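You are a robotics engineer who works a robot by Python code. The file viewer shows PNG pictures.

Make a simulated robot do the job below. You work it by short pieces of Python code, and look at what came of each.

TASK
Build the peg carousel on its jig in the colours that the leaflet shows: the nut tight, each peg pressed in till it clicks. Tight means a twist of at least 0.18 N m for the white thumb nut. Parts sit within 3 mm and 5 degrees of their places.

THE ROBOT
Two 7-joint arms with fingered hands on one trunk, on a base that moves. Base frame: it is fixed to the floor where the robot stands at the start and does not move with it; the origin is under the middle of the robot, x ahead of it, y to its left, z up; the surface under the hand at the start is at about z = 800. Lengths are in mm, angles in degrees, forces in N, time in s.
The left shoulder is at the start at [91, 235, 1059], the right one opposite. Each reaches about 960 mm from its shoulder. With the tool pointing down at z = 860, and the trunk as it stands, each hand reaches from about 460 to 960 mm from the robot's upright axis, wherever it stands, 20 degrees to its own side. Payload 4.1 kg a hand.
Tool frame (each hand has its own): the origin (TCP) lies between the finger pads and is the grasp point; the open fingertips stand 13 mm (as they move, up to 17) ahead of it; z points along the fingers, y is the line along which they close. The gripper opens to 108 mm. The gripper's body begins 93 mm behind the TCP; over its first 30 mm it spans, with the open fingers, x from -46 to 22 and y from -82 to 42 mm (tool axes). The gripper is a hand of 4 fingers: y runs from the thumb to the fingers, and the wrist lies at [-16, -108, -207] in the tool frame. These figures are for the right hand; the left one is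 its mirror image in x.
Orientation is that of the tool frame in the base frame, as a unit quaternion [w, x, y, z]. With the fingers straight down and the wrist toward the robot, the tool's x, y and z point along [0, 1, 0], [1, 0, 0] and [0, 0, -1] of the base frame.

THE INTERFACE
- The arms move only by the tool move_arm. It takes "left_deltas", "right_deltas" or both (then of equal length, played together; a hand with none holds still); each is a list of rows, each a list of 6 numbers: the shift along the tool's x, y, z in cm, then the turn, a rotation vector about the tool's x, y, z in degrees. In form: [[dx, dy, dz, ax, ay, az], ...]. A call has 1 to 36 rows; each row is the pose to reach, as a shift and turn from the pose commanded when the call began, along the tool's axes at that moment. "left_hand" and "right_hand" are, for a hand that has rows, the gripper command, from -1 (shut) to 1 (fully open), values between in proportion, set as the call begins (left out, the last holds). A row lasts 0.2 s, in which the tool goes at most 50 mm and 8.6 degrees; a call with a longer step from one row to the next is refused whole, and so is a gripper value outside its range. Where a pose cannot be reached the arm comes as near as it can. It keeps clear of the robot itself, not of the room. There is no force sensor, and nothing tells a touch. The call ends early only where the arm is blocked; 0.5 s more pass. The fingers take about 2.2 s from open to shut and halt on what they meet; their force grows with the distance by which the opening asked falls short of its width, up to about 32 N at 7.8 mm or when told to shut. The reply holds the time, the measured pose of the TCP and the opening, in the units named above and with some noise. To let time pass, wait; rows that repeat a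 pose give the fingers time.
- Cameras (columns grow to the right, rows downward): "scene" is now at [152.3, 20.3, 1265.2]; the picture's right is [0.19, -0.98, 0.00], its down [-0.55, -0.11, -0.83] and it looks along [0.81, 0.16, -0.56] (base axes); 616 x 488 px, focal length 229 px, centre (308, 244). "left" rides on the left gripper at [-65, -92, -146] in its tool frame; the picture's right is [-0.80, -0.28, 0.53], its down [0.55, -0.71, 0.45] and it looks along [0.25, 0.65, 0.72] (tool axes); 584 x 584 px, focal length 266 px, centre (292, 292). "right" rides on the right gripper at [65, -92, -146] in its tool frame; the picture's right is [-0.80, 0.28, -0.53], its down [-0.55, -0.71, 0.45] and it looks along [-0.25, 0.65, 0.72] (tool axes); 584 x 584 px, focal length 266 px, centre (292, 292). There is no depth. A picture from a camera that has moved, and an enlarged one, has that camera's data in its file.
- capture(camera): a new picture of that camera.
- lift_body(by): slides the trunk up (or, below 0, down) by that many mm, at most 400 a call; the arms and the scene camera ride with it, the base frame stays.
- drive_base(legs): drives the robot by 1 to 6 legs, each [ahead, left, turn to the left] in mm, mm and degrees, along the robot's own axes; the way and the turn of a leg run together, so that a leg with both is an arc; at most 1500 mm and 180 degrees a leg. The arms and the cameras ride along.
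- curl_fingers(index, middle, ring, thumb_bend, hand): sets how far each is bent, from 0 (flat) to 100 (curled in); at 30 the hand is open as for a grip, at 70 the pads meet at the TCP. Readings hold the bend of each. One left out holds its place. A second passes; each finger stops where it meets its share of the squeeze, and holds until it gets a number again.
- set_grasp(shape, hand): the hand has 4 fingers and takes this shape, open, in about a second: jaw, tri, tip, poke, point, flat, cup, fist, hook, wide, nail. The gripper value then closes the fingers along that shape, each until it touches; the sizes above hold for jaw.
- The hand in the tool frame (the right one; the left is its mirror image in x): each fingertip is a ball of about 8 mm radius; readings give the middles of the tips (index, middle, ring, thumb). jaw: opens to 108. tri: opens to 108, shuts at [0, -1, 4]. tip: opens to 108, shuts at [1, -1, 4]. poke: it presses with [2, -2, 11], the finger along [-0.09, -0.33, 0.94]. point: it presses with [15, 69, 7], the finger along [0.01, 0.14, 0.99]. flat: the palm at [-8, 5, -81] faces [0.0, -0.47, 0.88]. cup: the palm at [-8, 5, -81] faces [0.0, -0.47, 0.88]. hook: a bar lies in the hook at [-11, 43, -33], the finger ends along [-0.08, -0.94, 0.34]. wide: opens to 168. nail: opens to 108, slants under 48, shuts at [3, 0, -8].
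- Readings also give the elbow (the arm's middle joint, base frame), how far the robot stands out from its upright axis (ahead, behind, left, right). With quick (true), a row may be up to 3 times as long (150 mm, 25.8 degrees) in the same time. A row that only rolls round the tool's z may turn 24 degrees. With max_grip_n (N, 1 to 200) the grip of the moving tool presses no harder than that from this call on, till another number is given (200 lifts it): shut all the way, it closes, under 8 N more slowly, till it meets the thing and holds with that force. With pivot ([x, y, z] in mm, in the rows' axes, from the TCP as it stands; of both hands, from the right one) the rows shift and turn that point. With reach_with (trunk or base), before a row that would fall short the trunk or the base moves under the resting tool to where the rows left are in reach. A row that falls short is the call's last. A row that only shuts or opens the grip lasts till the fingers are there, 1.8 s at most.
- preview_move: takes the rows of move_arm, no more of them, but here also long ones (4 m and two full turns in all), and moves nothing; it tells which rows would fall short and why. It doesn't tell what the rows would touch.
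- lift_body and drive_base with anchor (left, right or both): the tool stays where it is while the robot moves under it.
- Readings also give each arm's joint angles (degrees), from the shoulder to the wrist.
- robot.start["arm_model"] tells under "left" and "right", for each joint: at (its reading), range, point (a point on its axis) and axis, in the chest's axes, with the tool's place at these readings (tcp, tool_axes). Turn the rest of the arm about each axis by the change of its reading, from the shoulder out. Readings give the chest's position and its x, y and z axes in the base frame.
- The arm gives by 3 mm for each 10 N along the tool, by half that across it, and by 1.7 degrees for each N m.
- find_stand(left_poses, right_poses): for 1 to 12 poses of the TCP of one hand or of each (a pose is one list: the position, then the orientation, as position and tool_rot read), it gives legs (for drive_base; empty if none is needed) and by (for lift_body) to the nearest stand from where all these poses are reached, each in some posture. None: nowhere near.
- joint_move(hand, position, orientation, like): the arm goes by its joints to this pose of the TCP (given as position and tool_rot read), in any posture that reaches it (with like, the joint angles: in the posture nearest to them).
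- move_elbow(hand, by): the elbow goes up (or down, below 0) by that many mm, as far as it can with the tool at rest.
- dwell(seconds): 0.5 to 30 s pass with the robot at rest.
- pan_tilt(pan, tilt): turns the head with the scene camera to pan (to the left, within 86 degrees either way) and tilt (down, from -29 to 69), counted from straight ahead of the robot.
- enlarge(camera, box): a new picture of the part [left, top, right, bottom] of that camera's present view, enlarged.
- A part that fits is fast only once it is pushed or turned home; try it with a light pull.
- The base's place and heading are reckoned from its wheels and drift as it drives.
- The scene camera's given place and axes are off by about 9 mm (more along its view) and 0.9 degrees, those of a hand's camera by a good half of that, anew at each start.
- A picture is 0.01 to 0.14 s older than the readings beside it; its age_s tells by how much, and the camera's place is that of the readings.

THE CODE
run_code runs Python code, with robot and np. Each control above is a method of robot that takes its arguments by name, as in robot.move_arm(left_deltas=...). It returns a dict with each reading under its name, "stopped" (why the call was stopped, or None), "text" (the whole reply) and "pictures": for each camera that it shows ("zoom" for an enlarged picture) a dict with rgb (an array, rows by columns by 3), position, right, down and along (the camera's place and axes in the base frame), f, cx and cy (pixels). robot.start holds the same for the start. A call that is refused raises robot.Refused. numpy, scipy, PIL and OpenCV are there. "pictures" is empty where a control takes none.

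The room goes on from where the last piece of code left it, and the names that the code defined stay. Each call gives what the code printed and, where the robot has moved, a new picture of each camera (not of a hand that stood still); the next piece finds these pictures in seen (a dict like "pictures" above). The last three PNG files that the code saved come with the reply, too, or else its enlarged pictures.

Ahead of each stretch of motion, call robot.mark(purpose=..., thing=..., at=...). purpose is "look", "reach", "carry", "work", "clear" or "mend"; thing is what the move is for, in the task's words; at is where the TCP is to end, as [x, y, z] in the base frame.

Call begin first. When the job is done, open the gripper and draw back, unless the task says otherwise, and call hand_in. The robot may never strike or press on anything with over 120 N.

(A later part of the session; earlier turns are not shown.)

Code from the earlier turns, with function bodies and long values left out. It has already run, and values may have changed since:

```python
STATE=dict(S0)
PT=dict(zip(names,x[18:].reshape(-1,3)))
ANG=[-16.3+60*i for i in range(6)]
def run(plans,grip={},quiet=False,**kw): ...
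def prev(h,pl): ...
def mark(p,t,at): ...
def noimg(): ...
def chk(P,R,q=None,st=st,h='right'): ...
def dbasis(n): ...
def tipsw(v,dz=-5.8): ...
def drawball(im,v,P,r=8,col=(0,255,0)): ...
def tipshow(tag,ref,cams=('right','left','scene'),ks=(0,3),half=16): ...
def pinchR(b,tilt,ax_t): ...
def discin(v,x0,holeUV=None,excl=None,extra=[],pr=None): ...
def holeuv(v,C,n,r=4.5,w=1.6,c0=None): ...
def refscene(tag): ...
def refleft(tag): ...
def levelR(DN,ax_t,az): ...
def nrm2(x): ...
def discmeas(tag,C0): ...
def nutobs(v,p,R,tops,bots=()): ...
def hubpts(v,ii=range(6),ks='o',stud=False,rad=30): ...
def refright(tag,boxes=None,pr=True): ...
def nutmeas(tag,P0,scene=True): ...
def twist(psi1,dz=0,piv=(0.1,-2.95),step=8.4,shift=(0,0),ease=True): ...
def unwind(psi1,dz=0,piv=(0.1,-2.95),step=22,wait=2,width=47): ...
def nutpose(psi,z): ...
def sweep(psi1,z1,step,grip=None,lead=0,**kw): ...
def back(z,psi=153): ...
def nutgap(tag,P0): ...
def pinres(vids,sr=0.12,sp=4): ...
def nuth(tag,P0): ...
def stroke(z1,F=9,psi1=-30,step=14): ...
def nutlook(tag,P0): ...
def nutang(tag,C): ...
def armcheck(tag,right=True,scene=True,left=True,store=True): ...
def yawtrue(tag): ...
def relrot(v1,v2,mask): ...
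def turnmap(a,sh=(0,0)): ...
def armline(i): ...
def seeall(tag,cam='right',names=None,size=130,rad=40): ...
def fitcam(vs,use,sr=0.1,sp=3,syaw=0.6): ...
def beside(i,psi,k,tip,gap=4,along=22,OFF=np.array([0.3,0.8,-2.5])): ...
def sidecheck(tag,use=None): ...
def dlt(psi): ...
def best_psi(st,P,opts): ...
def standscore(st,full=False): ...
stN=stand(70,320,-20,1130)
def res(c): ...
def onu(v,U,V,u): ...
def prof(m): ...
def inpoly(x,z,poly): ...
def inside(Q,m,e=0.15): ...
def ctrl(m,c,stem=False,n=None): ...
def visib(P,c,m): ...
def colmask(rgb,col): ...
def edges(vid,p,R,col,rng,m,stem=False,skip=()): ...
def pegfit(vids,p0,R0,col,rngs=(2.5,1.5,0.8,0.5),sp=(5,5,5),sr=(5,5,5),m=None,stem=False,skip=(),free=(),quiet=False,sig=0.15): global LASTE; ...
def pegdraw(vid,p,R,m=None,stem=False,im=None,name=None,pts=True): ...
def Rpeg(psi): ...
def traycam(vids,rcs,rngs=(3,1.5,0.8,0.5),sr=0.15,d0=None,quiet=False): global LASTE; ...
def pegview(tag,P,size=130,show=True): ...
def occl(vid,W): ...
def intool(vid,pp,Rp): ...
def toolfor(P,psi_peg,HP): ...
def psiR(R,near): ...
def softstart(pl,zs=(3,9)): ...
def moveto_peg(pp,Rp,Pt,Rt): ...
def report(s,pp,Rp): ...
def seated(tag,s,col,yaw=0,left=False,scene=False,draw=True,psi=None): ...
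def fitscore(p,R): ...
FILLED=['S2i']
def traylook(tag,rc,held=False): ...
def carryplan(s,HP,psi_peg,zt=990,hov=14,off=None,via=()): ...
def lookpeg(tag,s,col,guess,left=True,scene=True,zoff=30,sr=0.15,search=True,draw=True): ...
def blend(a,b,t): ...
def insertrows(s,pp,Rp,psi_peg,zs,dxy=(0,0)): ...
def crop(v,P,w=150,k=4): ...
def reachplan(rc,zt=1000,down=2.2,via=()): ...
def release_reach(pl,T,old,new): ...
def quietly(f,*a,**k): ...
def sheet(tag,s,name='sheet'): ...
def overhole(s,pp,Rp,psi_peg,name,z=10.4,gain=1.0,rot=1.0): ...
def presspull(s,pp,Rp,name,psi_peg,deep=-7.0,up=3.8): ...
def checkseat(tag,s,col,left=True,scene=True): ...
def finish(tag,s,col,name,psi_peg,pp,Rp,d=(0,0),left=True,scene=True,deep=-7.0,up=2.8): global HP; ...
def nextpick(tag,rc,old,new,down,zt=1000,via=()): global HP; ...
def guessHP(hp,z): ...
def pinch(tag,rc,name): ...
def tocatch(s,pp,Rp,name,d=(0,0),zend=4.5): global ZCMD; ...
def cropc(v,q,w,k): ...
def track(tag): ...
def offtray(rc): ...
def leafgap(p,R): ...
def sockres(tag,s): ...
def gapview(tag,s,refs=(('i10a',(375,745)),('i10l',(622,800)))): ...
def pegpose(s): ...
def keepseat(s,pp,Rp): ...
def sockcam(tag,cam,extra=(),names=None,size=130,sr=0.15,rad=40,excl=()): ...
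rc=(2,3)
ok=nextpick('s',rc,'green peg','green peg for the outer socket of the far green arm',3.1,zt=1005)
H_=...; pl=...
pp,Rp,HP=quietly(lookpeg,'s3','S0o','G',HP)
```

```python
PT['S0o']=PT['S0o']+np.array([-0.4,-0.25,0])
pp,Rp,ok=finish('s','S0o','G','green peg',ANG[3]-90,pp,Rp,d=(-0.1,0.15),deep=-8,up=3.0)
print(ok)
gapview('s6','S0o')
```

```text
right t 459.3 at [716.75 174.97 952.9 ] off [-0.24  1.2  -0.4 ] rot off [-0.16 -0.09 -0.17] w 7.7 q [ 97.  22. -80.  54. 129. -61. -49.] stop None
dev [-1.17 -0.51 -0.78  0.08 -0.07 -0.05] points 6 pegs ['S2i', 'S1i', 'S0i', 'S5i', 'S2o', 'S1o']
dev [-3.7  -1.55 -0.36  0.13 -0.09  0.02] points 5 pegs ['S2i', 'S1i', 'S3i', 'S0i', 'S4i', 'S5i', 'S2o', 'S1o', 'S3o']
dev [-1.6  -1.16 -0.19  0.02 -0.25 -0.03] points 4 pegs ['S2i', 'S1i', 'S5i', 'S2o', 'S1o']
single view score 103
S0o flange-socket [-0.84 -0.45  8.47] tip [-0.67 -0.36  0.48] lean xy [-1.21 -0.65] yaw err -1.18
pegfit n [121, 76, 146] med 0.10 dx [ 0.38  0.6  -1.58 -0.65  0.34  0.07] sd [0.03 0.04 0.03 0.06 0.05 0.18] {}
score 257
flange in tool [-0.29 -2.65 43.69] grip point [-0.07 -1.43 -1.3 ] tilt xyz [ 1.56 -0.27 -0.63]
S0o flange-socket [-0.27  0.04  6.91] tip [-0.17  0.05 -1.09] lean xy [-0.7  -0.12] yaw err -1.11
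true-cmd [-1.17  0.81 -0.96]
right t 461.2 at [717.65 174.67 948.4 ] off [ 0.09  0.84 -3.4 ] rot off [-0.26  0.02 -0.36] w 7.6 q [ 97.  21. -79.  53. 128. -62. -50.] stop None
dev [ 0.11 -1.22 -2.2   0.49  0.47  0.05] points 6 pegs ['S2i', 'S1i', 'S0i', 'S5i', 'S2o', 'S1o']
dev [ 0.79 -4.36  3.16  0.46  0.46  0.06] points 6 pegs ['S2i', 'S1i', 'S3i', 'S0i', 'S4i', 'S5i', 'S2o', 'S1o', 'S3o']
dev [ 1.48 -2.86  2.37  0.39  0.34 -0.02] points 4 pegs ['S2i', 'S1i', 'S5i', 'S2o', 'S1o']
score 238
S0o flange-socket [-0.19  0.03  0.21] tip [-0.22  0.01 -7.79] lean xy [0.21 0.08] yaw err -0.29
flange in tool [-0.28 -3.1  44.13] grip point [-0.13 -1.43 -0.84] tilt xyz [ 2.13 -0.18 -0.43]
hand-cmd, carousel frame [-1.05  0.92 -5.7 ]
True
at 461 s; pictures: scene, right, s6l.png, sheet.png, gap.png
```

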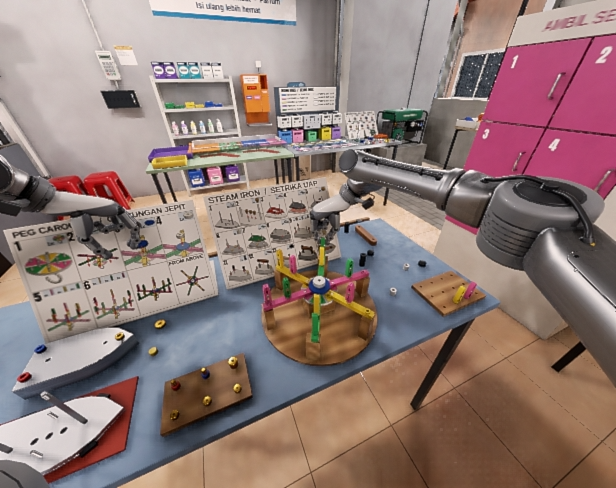

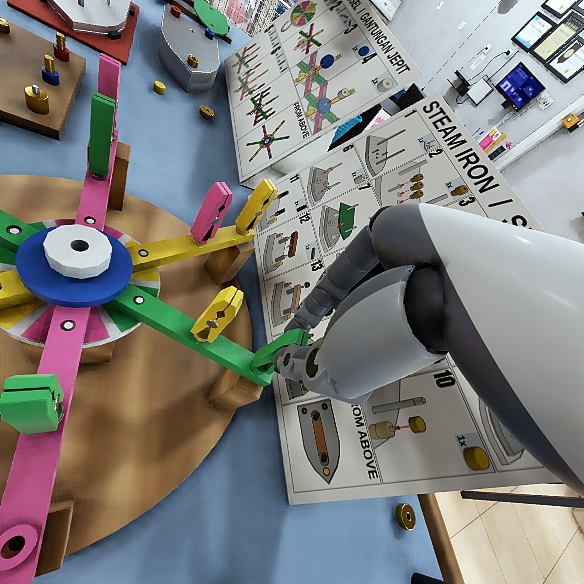

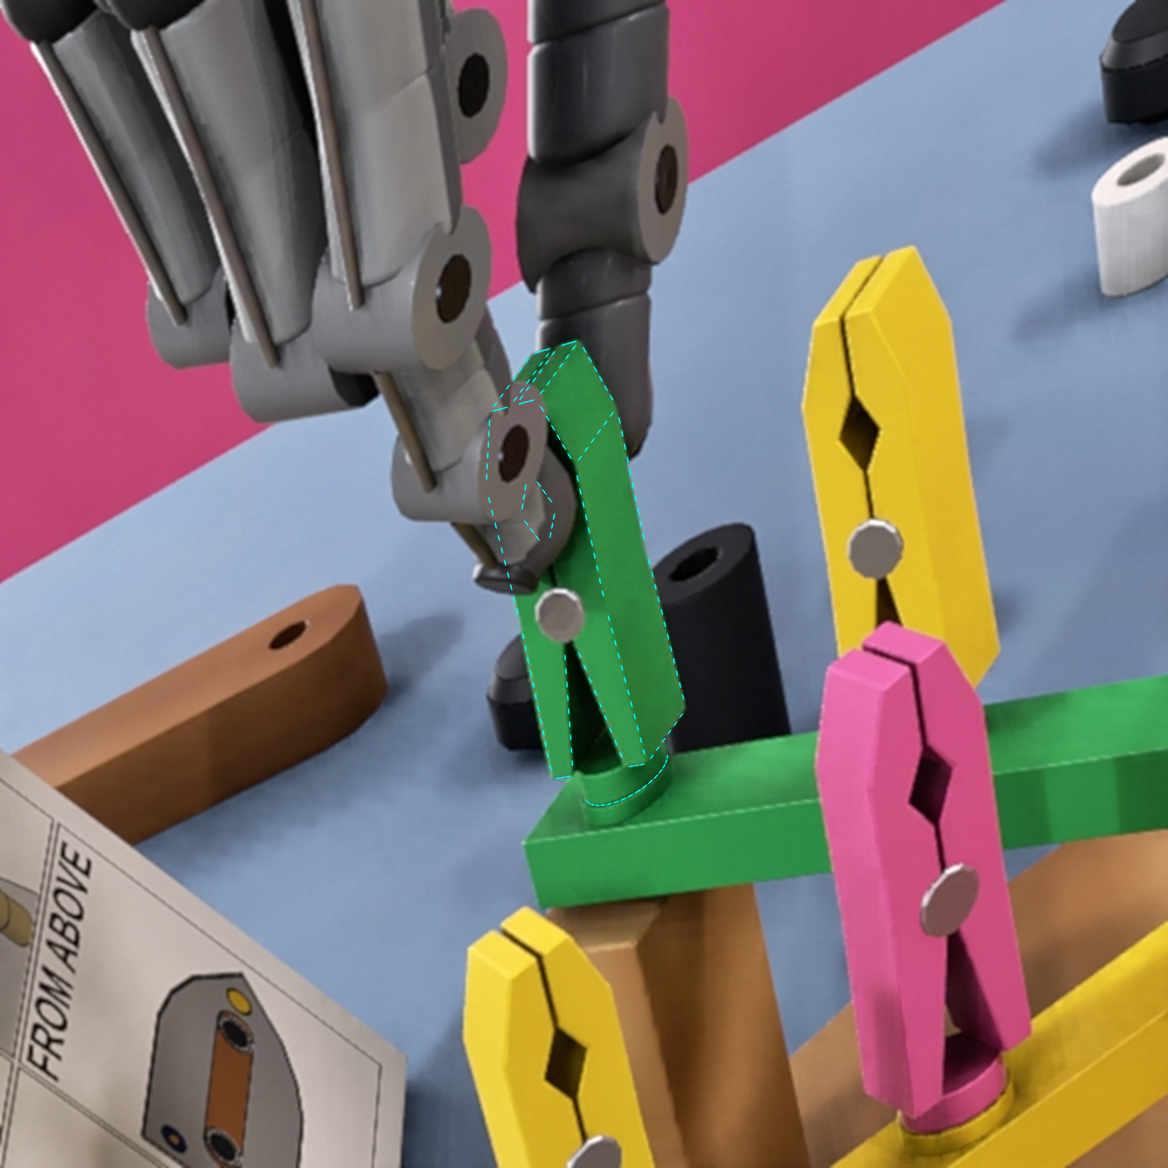

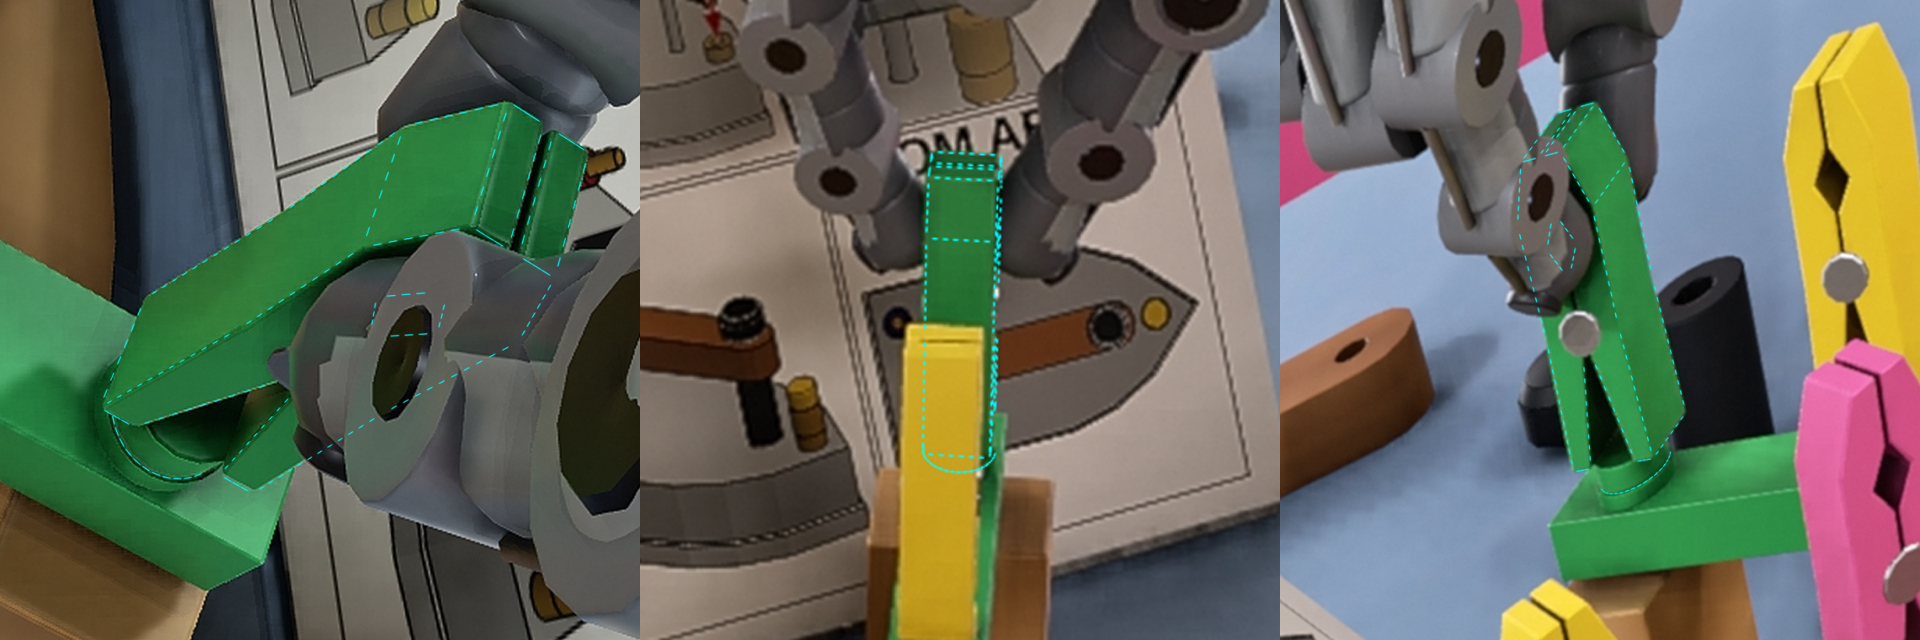

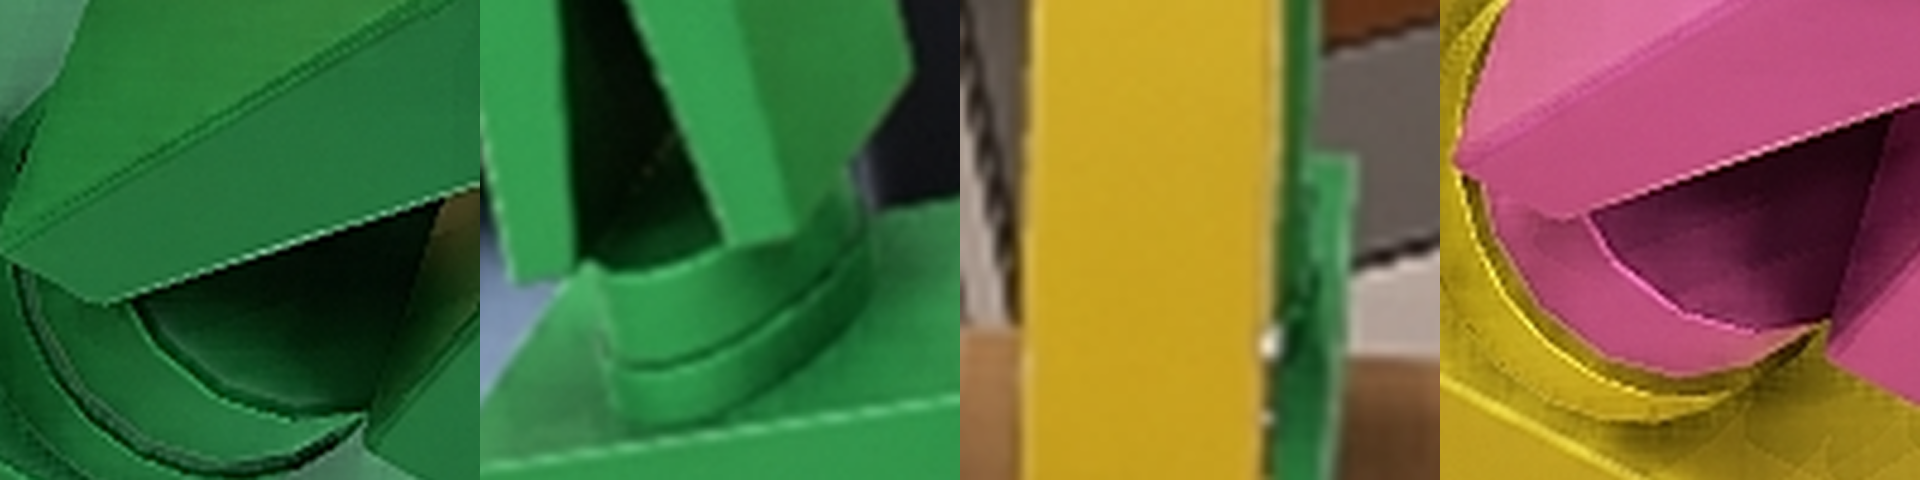

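```python
keepseat('S0o',pp,Rp); FILLED.append('S0o')
import inspect
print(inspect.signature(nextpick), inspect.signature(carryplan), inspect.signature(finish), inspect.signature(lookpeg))
rc=(2,1)
ok=nextpick('t',rc,'green peg','yellow peg',down=2.2,zt=1005)
print(ok)
track('t2S')
```

```text
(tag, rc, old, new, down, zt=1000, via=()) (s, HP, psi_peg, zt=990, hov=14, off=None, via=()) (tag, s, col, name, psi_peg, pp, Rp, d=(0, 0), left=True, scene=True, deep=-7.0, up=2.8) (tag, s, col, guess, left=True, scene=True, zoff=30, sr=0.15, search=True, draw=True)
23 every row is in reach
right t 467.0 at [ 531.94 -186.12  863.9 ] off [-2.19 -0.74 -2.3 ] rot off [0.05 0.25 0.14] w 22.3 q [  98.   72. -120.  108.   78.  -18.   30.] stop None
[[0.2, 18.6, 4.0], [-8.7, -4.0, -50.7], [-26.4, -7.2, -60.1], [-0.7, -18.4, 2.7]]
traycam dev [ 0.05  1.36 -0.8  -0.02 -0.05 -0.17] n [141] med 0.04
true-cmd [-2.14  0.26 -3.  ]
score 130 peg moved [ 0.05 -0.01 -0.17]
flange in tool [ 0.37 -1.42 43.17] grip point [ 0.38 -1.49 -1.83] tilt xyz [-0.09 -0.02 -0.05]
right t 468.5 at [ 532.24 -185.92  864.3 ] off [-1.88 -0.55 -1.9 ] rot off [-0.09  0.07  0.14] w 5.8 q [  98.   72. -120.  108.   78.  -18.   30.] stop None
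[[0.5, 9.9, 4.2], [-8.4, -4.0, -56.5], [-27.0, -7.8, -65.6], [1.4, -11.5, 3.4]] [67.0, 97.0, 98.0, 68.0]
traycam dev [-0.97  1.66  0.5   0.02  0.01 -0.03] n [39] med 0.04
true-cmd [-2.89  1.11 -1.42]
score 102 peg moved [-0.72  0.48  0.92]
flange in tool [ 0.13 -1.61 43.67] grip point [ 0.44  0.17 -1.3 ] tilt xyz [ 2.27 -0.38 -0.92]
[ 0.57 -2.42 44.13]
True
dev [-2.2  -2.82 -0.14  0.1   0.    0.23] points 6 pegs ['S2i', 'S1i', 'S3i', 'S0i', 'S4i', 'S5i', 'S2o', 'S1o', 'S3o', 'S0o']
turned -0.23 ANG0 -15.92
at 469 s; pictures: scene, right, t1a.png, t2a.png
```

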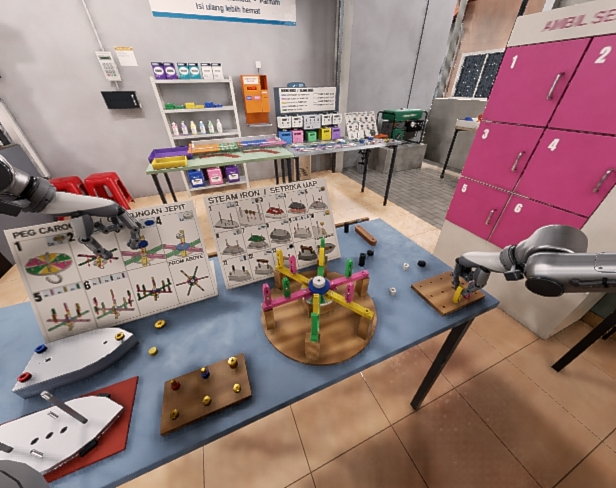

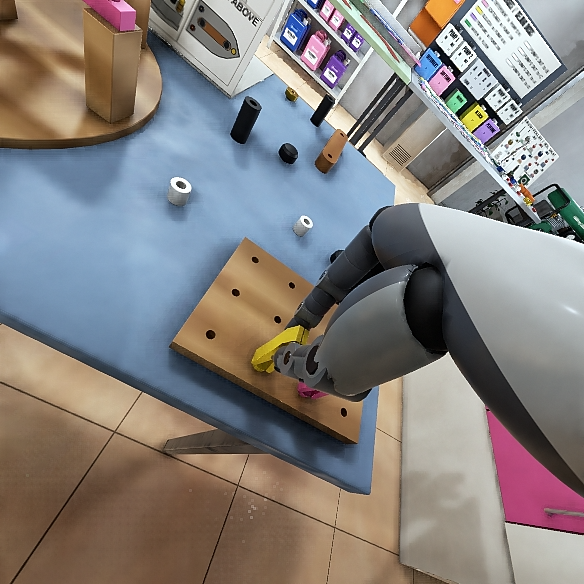

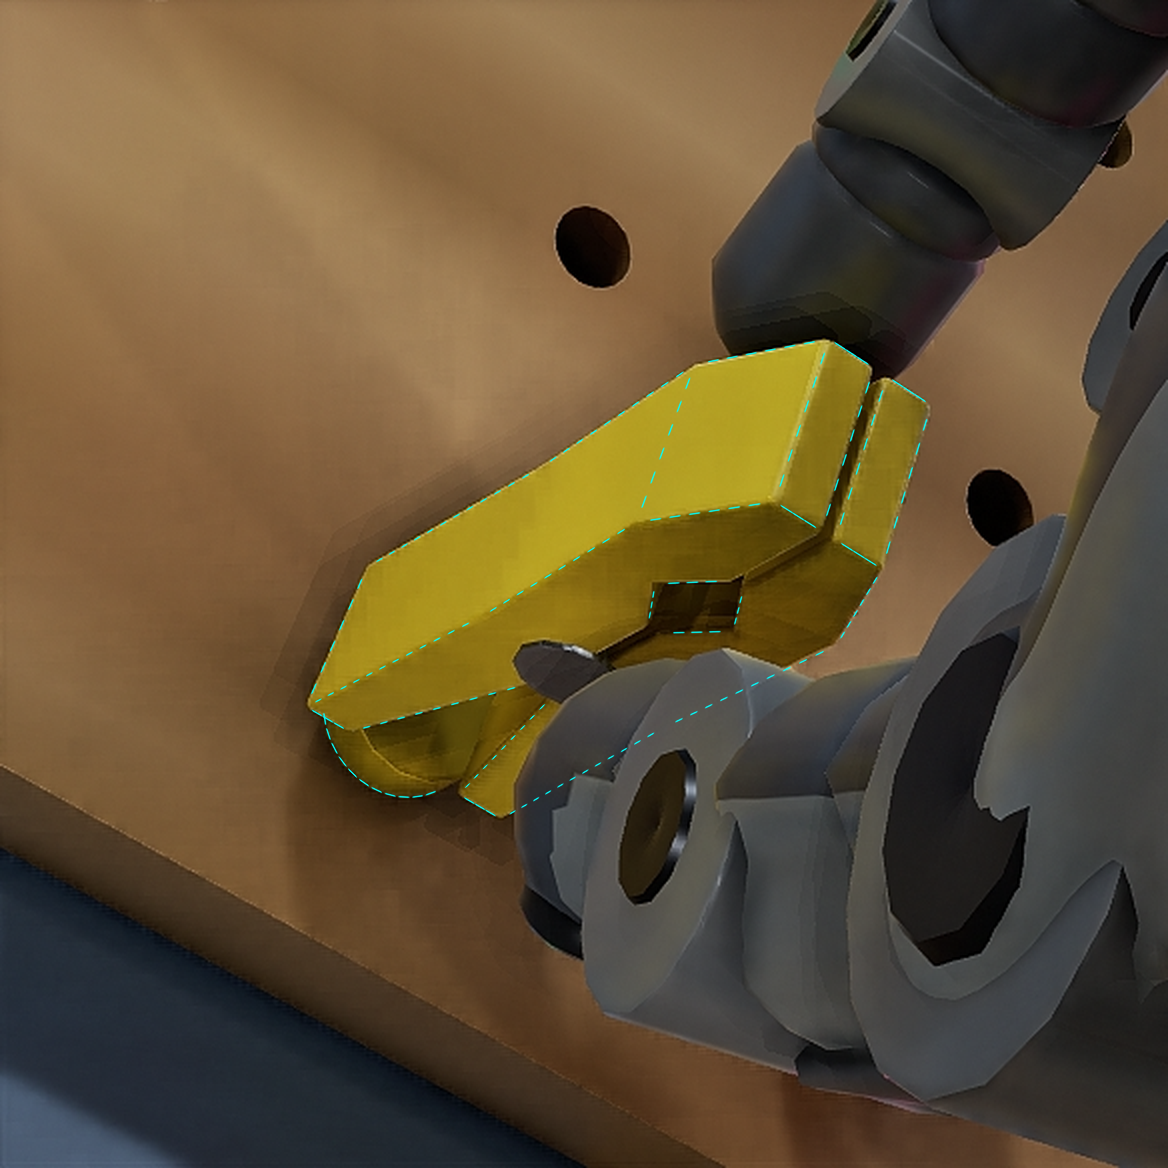

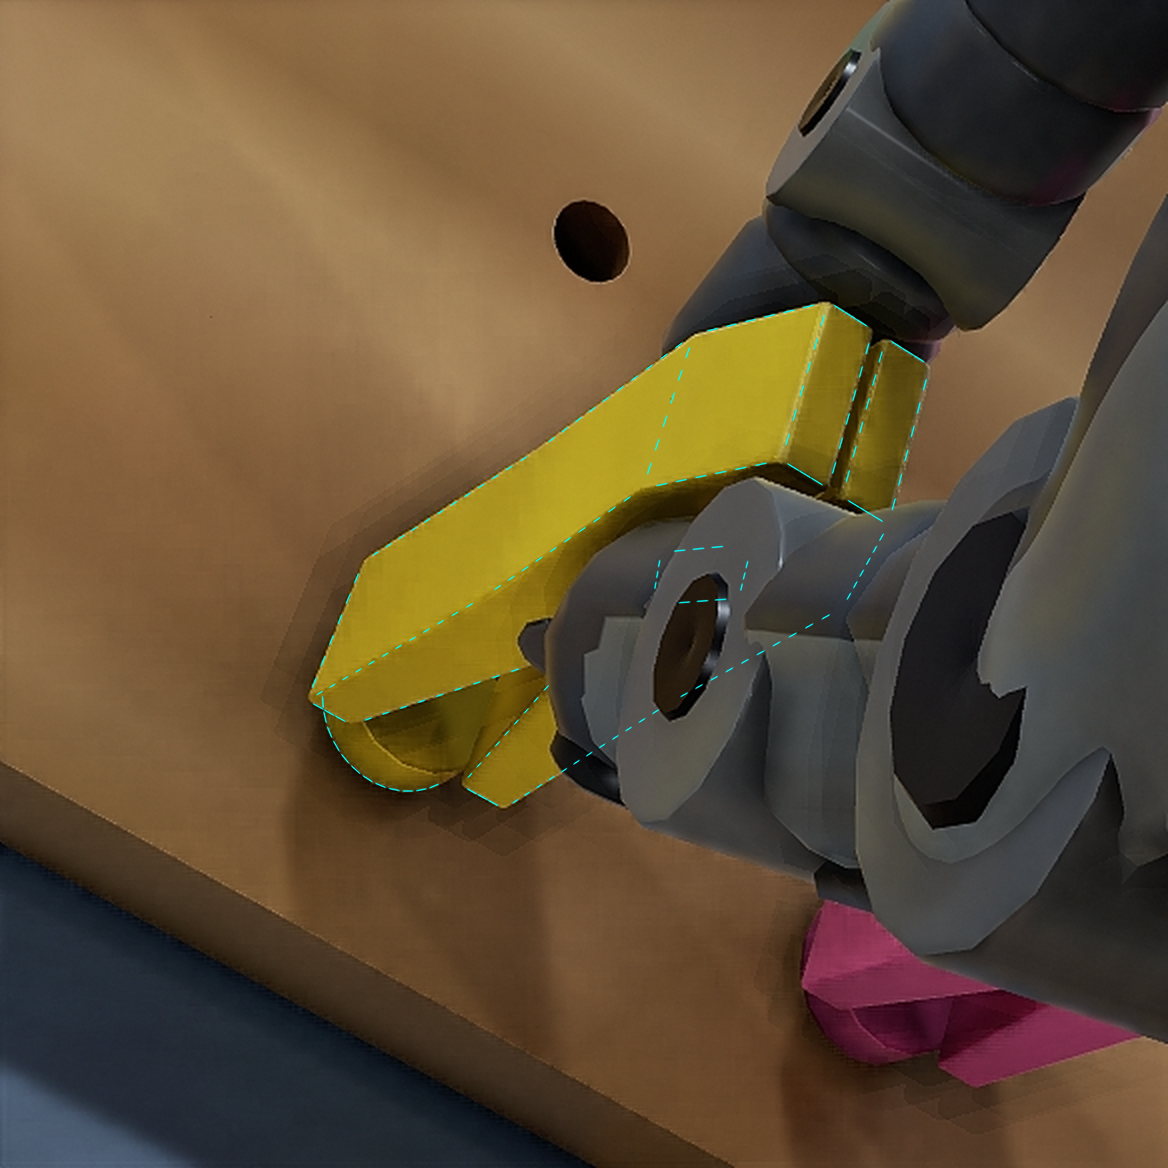

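```python
psi=ANG[1]-90
print(ANG, psi, PT['S4o'], PT['S4i'], PT['S5o'], PT['S5i'])
pl,H_=carryplan('S4o',HP,psi,zt=975,hov=12.5,off=np.array([-0.3,1.3,-2.7]))
print(type(pl),len(pl))
prev('right',pl)
for x in pl:
    p=np.asarray(x[0]); 
    print(np.round(p,1), round(min(np.linalg.norm((p-PT[s])[:2]) for s in FILLED),1))
```

```text
[np.float64(-15.92114846452123), np.float64(44.078851535478776), np.float64(104.07885153547878), np.float64(164.07885153547875), np.float64(224.07885153547875), np.float64(284.0788515354788)] -45.921148464521224 [481.5  114.26 901.68] [517.25 149.19 901.68] [614.02  74.89 901.68] [602.74 123.72 901.68]
<class 'tuple'> 2
17 rows; every row is in reach
right fingertips at the last pose, as now bent (base frame): [[486.0, 108.0, 956.0], [466.0, 115.0, 1016.0], [450.0, 106.0, 1024.0], [471.0, 124.0, 956.0]]
Traceback (most recent call last):
  File "code238", line 7, in <module>
    p=np.asarray(x[0]);
ValueError: setting an array element with a sequence. The requested array has an inhomogeneous shape after 2 dimensions. The detected shape was (2, 3) + inhomogeneous part.
at 469 s; pictures: scene
```

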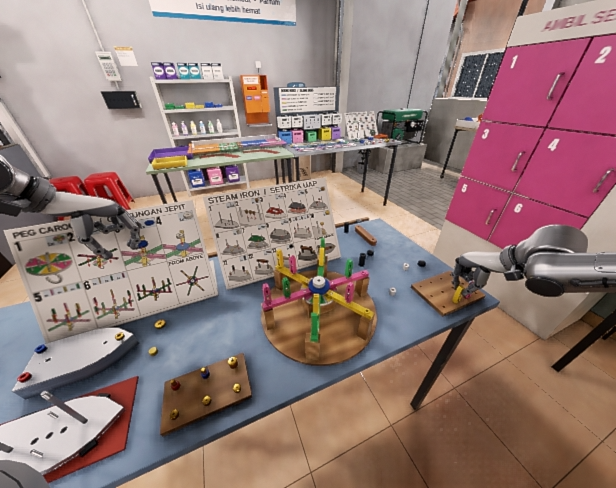

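```python
for x in pl[0]:
    p=np.asarray(x[0]); 
    print(np.round(p,1), round(min(np.linalg.norm((p-PT[s])[:2]) for s in FILLED),1))
print(pl[1], H_)
```

```text
[ 534.1 -185.4  869.2] 316.6
[ 534.1 -185.4  875.2] 316.6
[ 534.1 -185.4  885.7] 316.6
[ 534.1 -185.4  910. ] 316.6
[ 533.7 -183.1  943.9] 314.4
[ 529.3 -158.   972.1] 291.1
[ 523.8 -127.   976. ] 262.8
[519.  -99.5 976.4] 238.4
[514.4 -73.6 976.9] 216.2
[509.9 -47.8 977.3] 195.0
[505.1 -20.9 977.8] 170.6
[499.9   8.9 978.3] 141.4
[493.4  45.9 978.9] 106.0
[487.4  79.5 979. ] 75.8
[483.3 103.2 975.6] 57.2
[481.6 112.5 965.9] 51.2
[481.6 112.5 961.1] 51.2
-47.634102609553565 [481.33 113.78 958.37]
at 469 s; pictures: none, as the robot has not moved
```

```python
mark('carry','yellow peg',H_)
run({'right':pl})
pp,Rp,HP=quietly(lookpeg,'t3','S4o','Y',HP,left=False,scene=False)
sockres('t3','S4o')
sheet('t3','S4o')
```

```text
right t 472.4 at [481.91 115.   960.3 ] off [ 0.28  2.52 -0.77] rot off [-0.22  0.12 -0.3 ] w 5.8 q [ 118.   40. -106.  134.   74.  -84.  146.] stop None
dev [-0.59 -0.82 -0.46  0.06  0.04 -0.08] points 6 pegs ['S3i', 'S0i', 'S4i', 'S5i', 'S0o']
single view score 108
S4o flange-socket [-0.39  1.37 15.96] tip [-0.44  1.27  7.96] lean xy [0.33 0.69] yaw err -0.67
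flange in tool [ 1.19 -3.04 41.96] grip point [ 1.45 -1.04 -2.99] tilt xyz [ 2.55 -0.29 -1.43]
S4o flange-socket [-0.39  1.37 15.96] tip [-0.44  1.27  7.96] lean xy [0.33 0.69] yaw err -0.67
true-cmd [-0.56  1.83 -1.37]
t3a socket [-0.24  0.05] 3.51 0.009
at 472 s; pictures: scene, right, t3a.png, sheet.png
```

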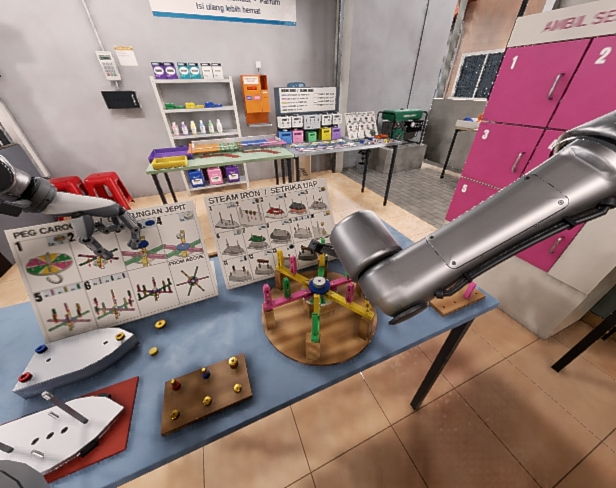

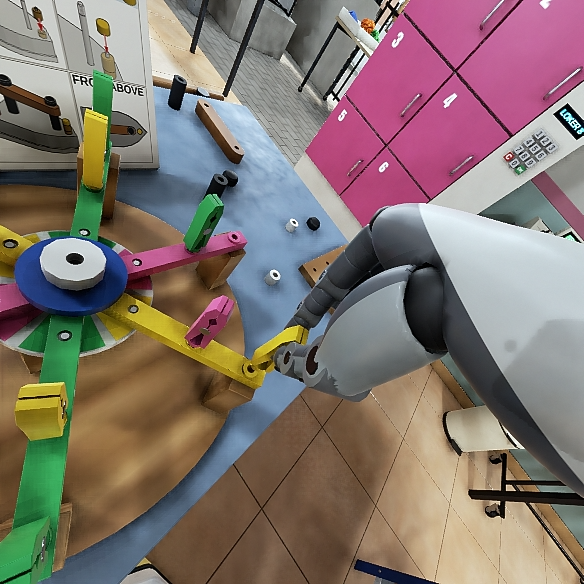

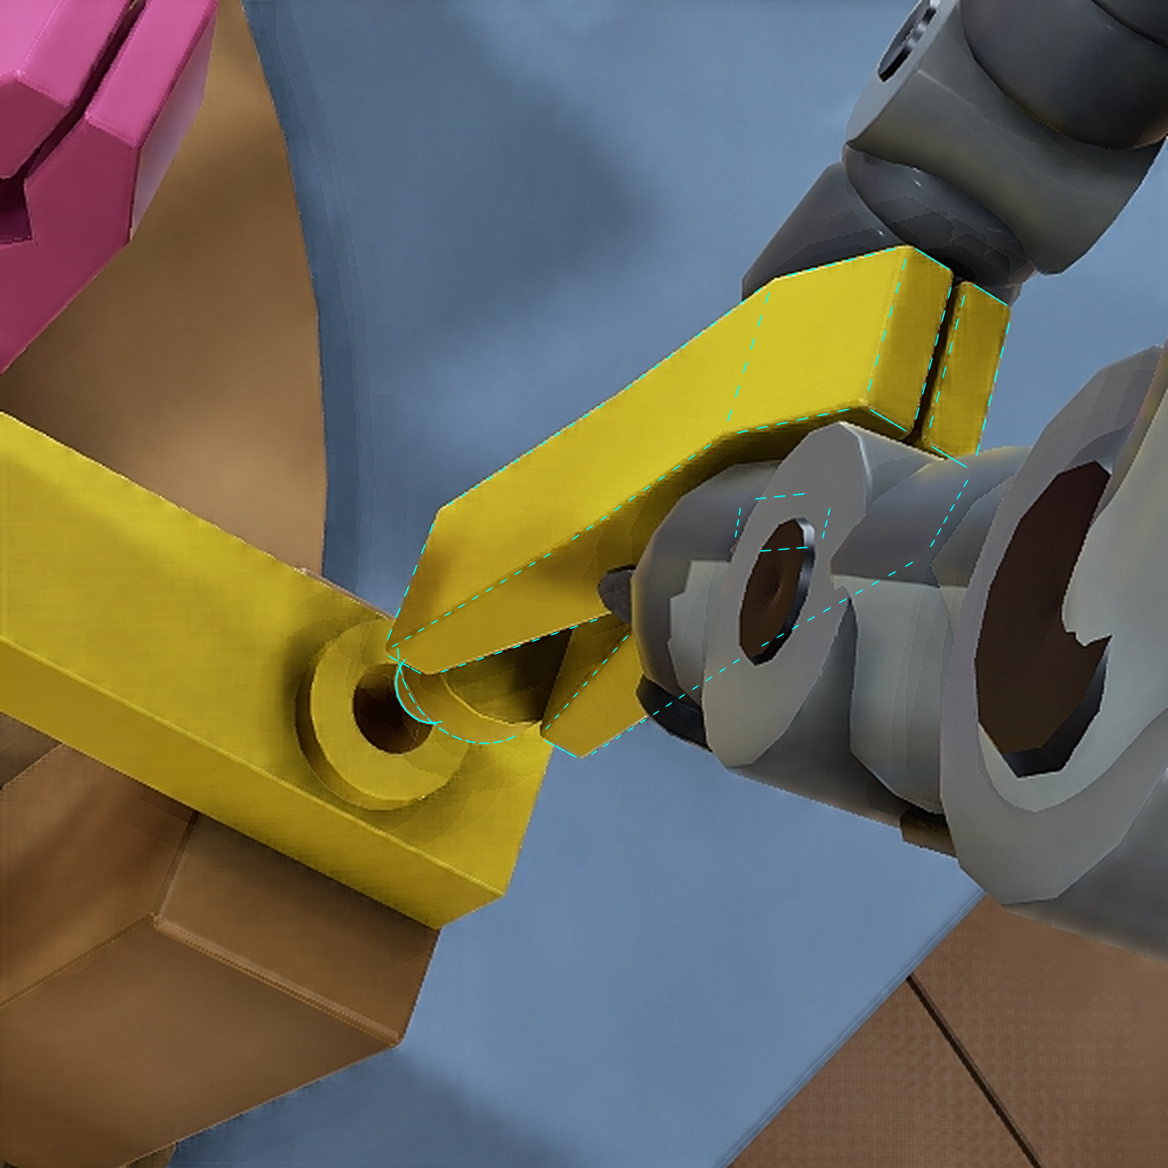

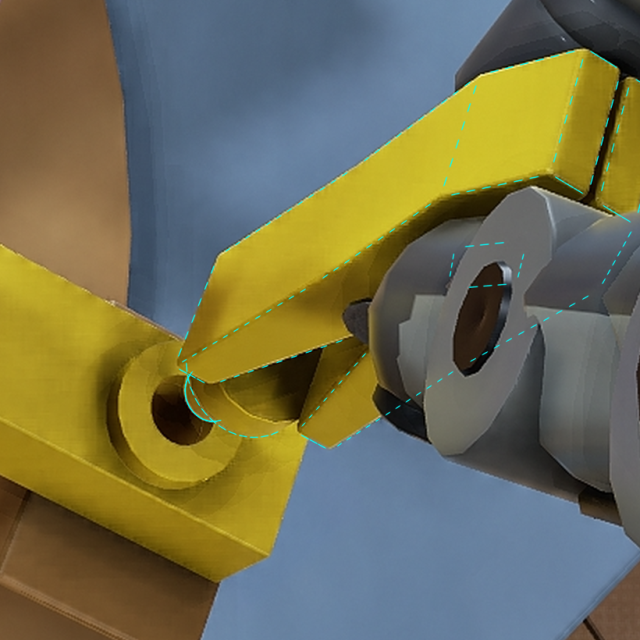

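```python
HP1=HP; pp1,Rp1=pp,Rp
pp,Rp,HP=quietly(lookpeg,'t3','S4o','Y',HP,left=True,scene=True)
sheet('t3','S4o')
```

```text
dev [-0.54 -0.53 -0.49  0.01  0.04 -0.12] points 6 pegs ['S3i', 'S0i', 'S4i', 'S5i', 'S3o', 'S0o']
dev [-2.03 -0.94  0.02  0.06 -0.08 -0.07] points 3 pegs ['S2i', 'S1i', 'S3i', 'S0i', 'S4i', 'S2o', 'S1o', 'S3o', 'S0o']
dev [-0.43 -0.45 -0.19  0.   -0.07 -0.06] points 4 pegs ['S2i', 'S1i', 'S5i', 'S2o', 'S1o', 'S0o']
single view score 106
S4o flange-socket [-0.46  1.52 16.03] tip [-0.51  1.42  8.03] lean xy [0.35 0.69] yaw err -0.70
pegfit n [131, 78] med 0.05 dx [ 0.4   0.64 -1.24 -0.38  0.21  0.39] sd [0.05 0.08 0.15 0.08 0.07 0.26] {}
score 176
flange in tool [ 0.81 -2.48 43.23] grip point [ 0.9  -0.13 -1.71] tilt xyz [ 2.99 -0.07 -1.83]
S4o flange-socket [-0.32  0.76 14.8 ] tip [-0.39  0.72  6.8 ] lean xy [0.47 0.28] yaw err -0.31
true-cmd [-0.62  1.98 -1.29]
at 472 s; pictures: t3s.png, t3a.png, sheet.png
```

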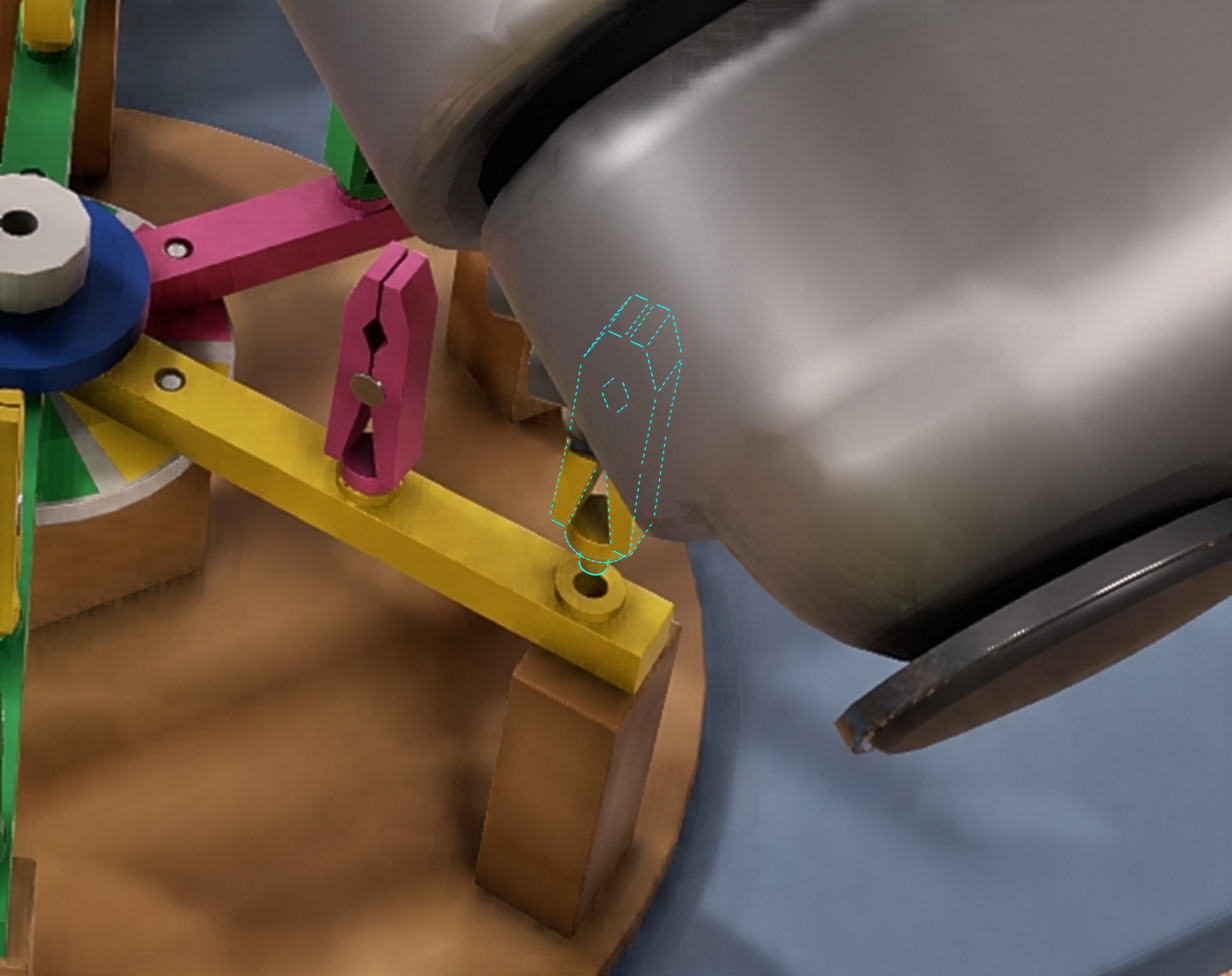

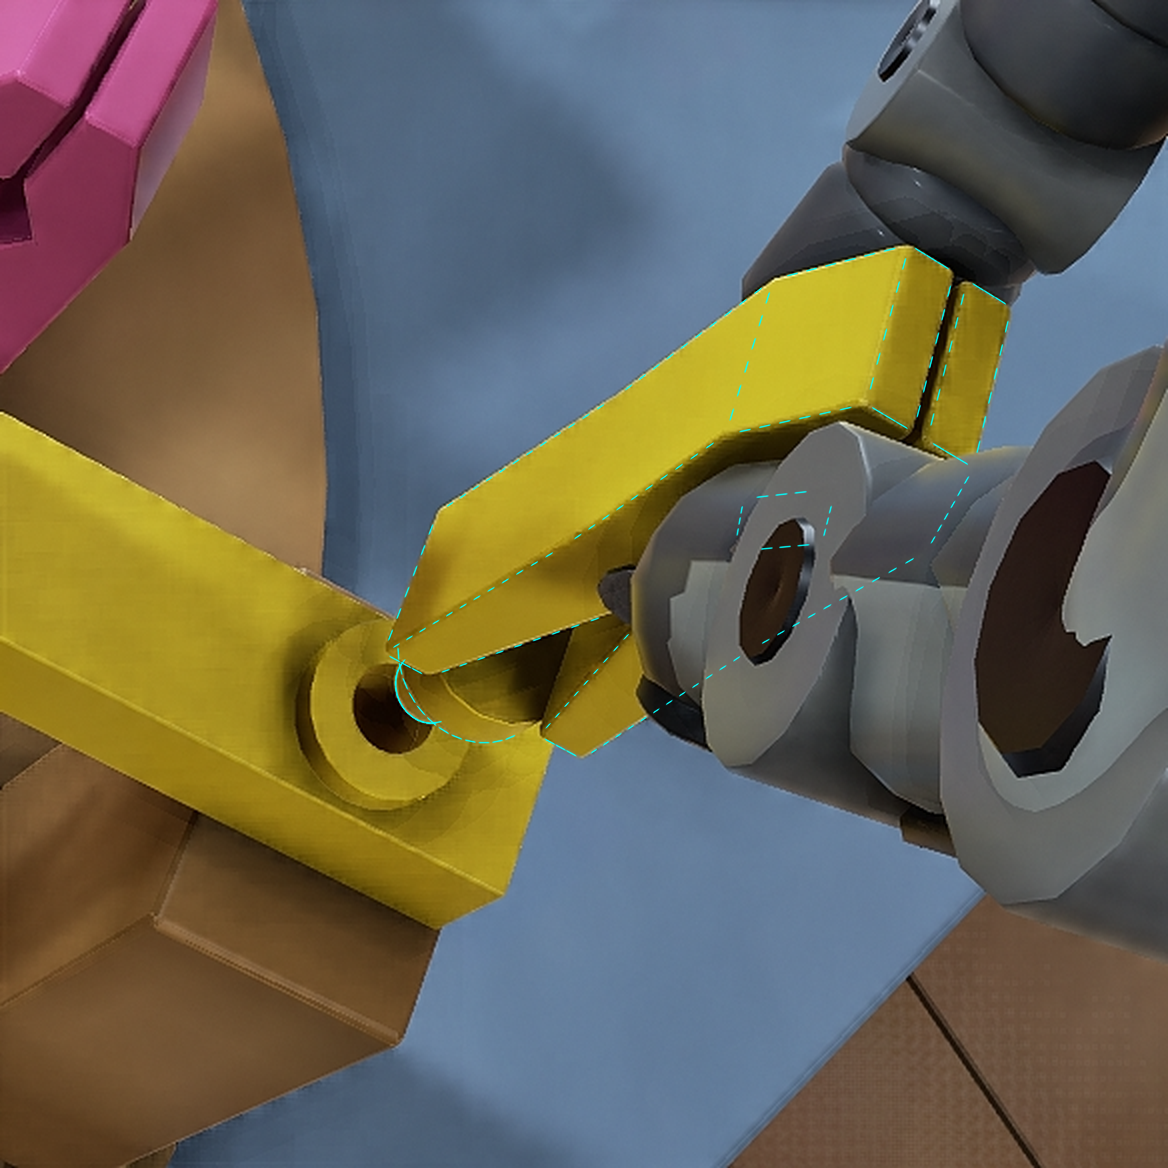

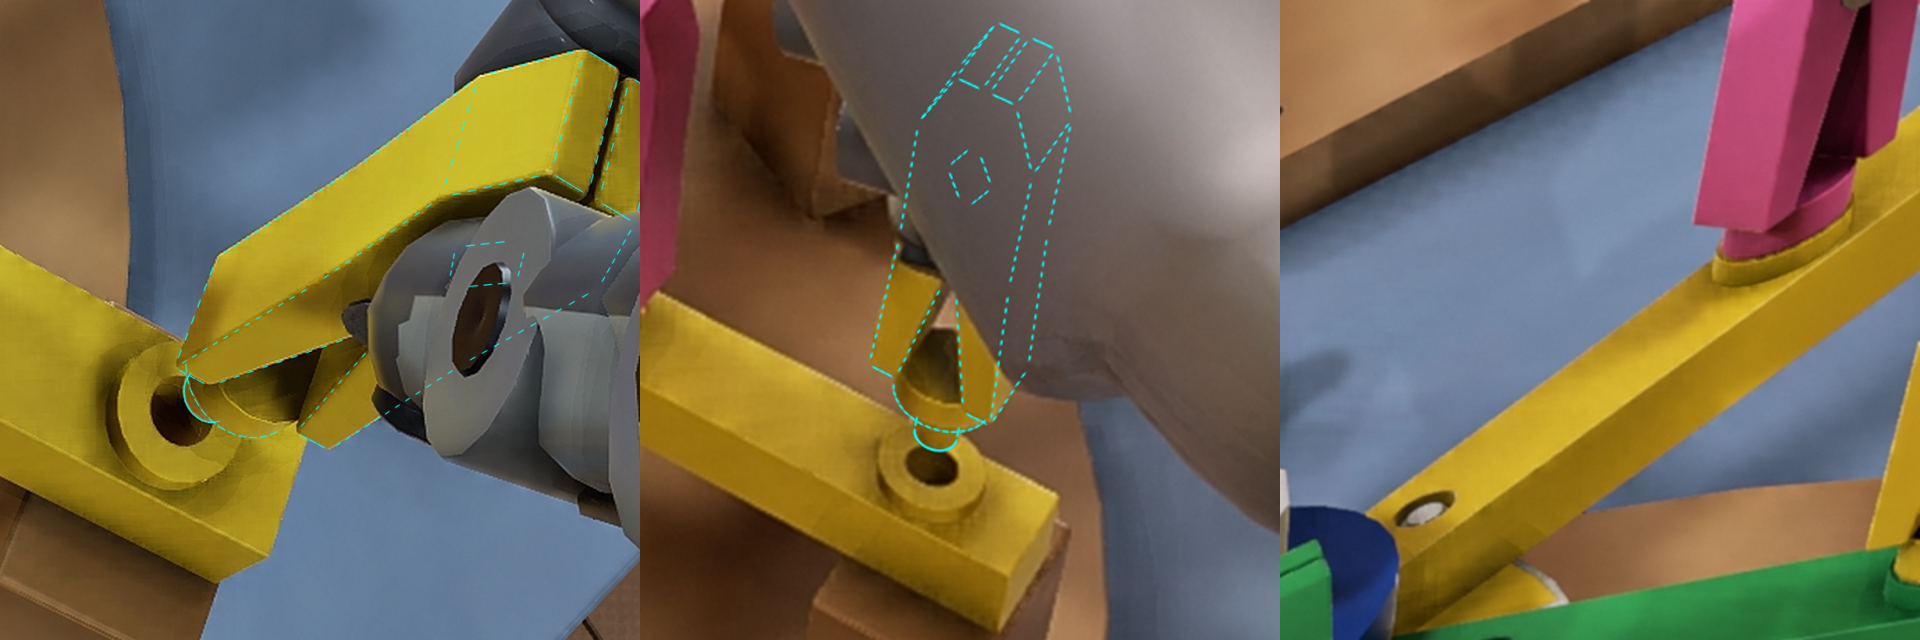

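```python
sockres('t3','S4o')
PT['S4o']=PT['S4o']+np.array([-0.2,0.05,0])
pp,Rp,ok=finish('t','S4o','Y','yellow peg',ANG[1]-90,pp,Rp,d=(-0.1,0.2),left=False,scene=True,deep=-8,up=3.0)
print(ok)
try: gapview('t6','S4o')
except Exception as e: print('gapview',e)
```

```text
t3a socket [-0.3  0.1] 3.51 0.009
t3s socket [-0.29  0.12] 3.38 0.014
triangulated [-0.3   0.12  0.04]
right t 473.7 at [481.51 115.2  951.5 ] off [-0.2   3.19  0.72] rot off [-0.22  0.12 -0.15] w 5.8 q [ 117.   39. -107.  134.   72.  -84.  147.] stop None
dev [ 1.   -1.22 -0.8   0.04  0.11 -0.13] points 6 pegs ['S3i', 'S0i', 'S4i', 'S5i', 'S0o']
dev [-1.45 -0.26  0.55 -0.04 -0.   -0.06] points 2 pegs ['S2i', 'S1i', 'S3i', 'S0i', 'S4i', 'S2o', 'S1o', 'S3o', 'S0o']
single view score 110
S4o flange-socket [0.03 0.91 7.53] tip [-0.14  0.75 -0.46] lean xy [1.21 1.15] yaw err -0.47
pegfit n [131, 68] med 0.05 dx [ 0.35  0.58 -1.15 -0.34  0.19  0.35] sd [0.05 0.09 0.17 0.1  0.07 0.29] {}
score 171
flange in tool [ 0.28 -2.83 42.43] grip point [ 1.09 -0.37 -2.49] tilt xyz [ 3.15 -0.99 -1.9 ]
S4o flange-socket [0.15 0.23 6.4 ] tip [-0.03  0.12 -1.6 ] lean xy [1.32 0.77] yaw err -0.12
true-cmd [ 0.27  2.02 -0.18]
right t 475.6 at [480.91 113.2  947.9 ] off [ 0.09  1.79 -1.38] rot off [-0.22  0.12 -0.15] w 5.3 q [ 116.   39. -107.  134.   72.  -85.  147.] stop None
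dev [-0.83 -3.21 -1.21  0.77 -0.2  -0.37] points 5 pegs ['S3i', 'S0i', 'S4i', 'S5i', 'S0o']
dev [-3.91 -3.73 -2.37  0.67 -0.34 -0.35] points 4 pegs ['S2i', 'S1i', 'S3i', 'S0i', 'S4i', 'S2o', 'S1o', 'S3o', 'S0o']
score 159
S4o flange-socket [-0.18 -0.04  0.32] tip [-0.04  0.22 -7.67] lean xy [-1.   -1.82] yaw err -0.02
flange in tool [ 2.44 -2.83 43.1 ] grip point [ 1.11 -0.35 -1.81] tilt xyz [ 3.13  1.76 -2.19]
hand-cmd, carousel frame [-1.02  0.37 -4.1 ]
True
at 476 s; pictures: scene, right, t6s.png, sheet.png, gap.png
```

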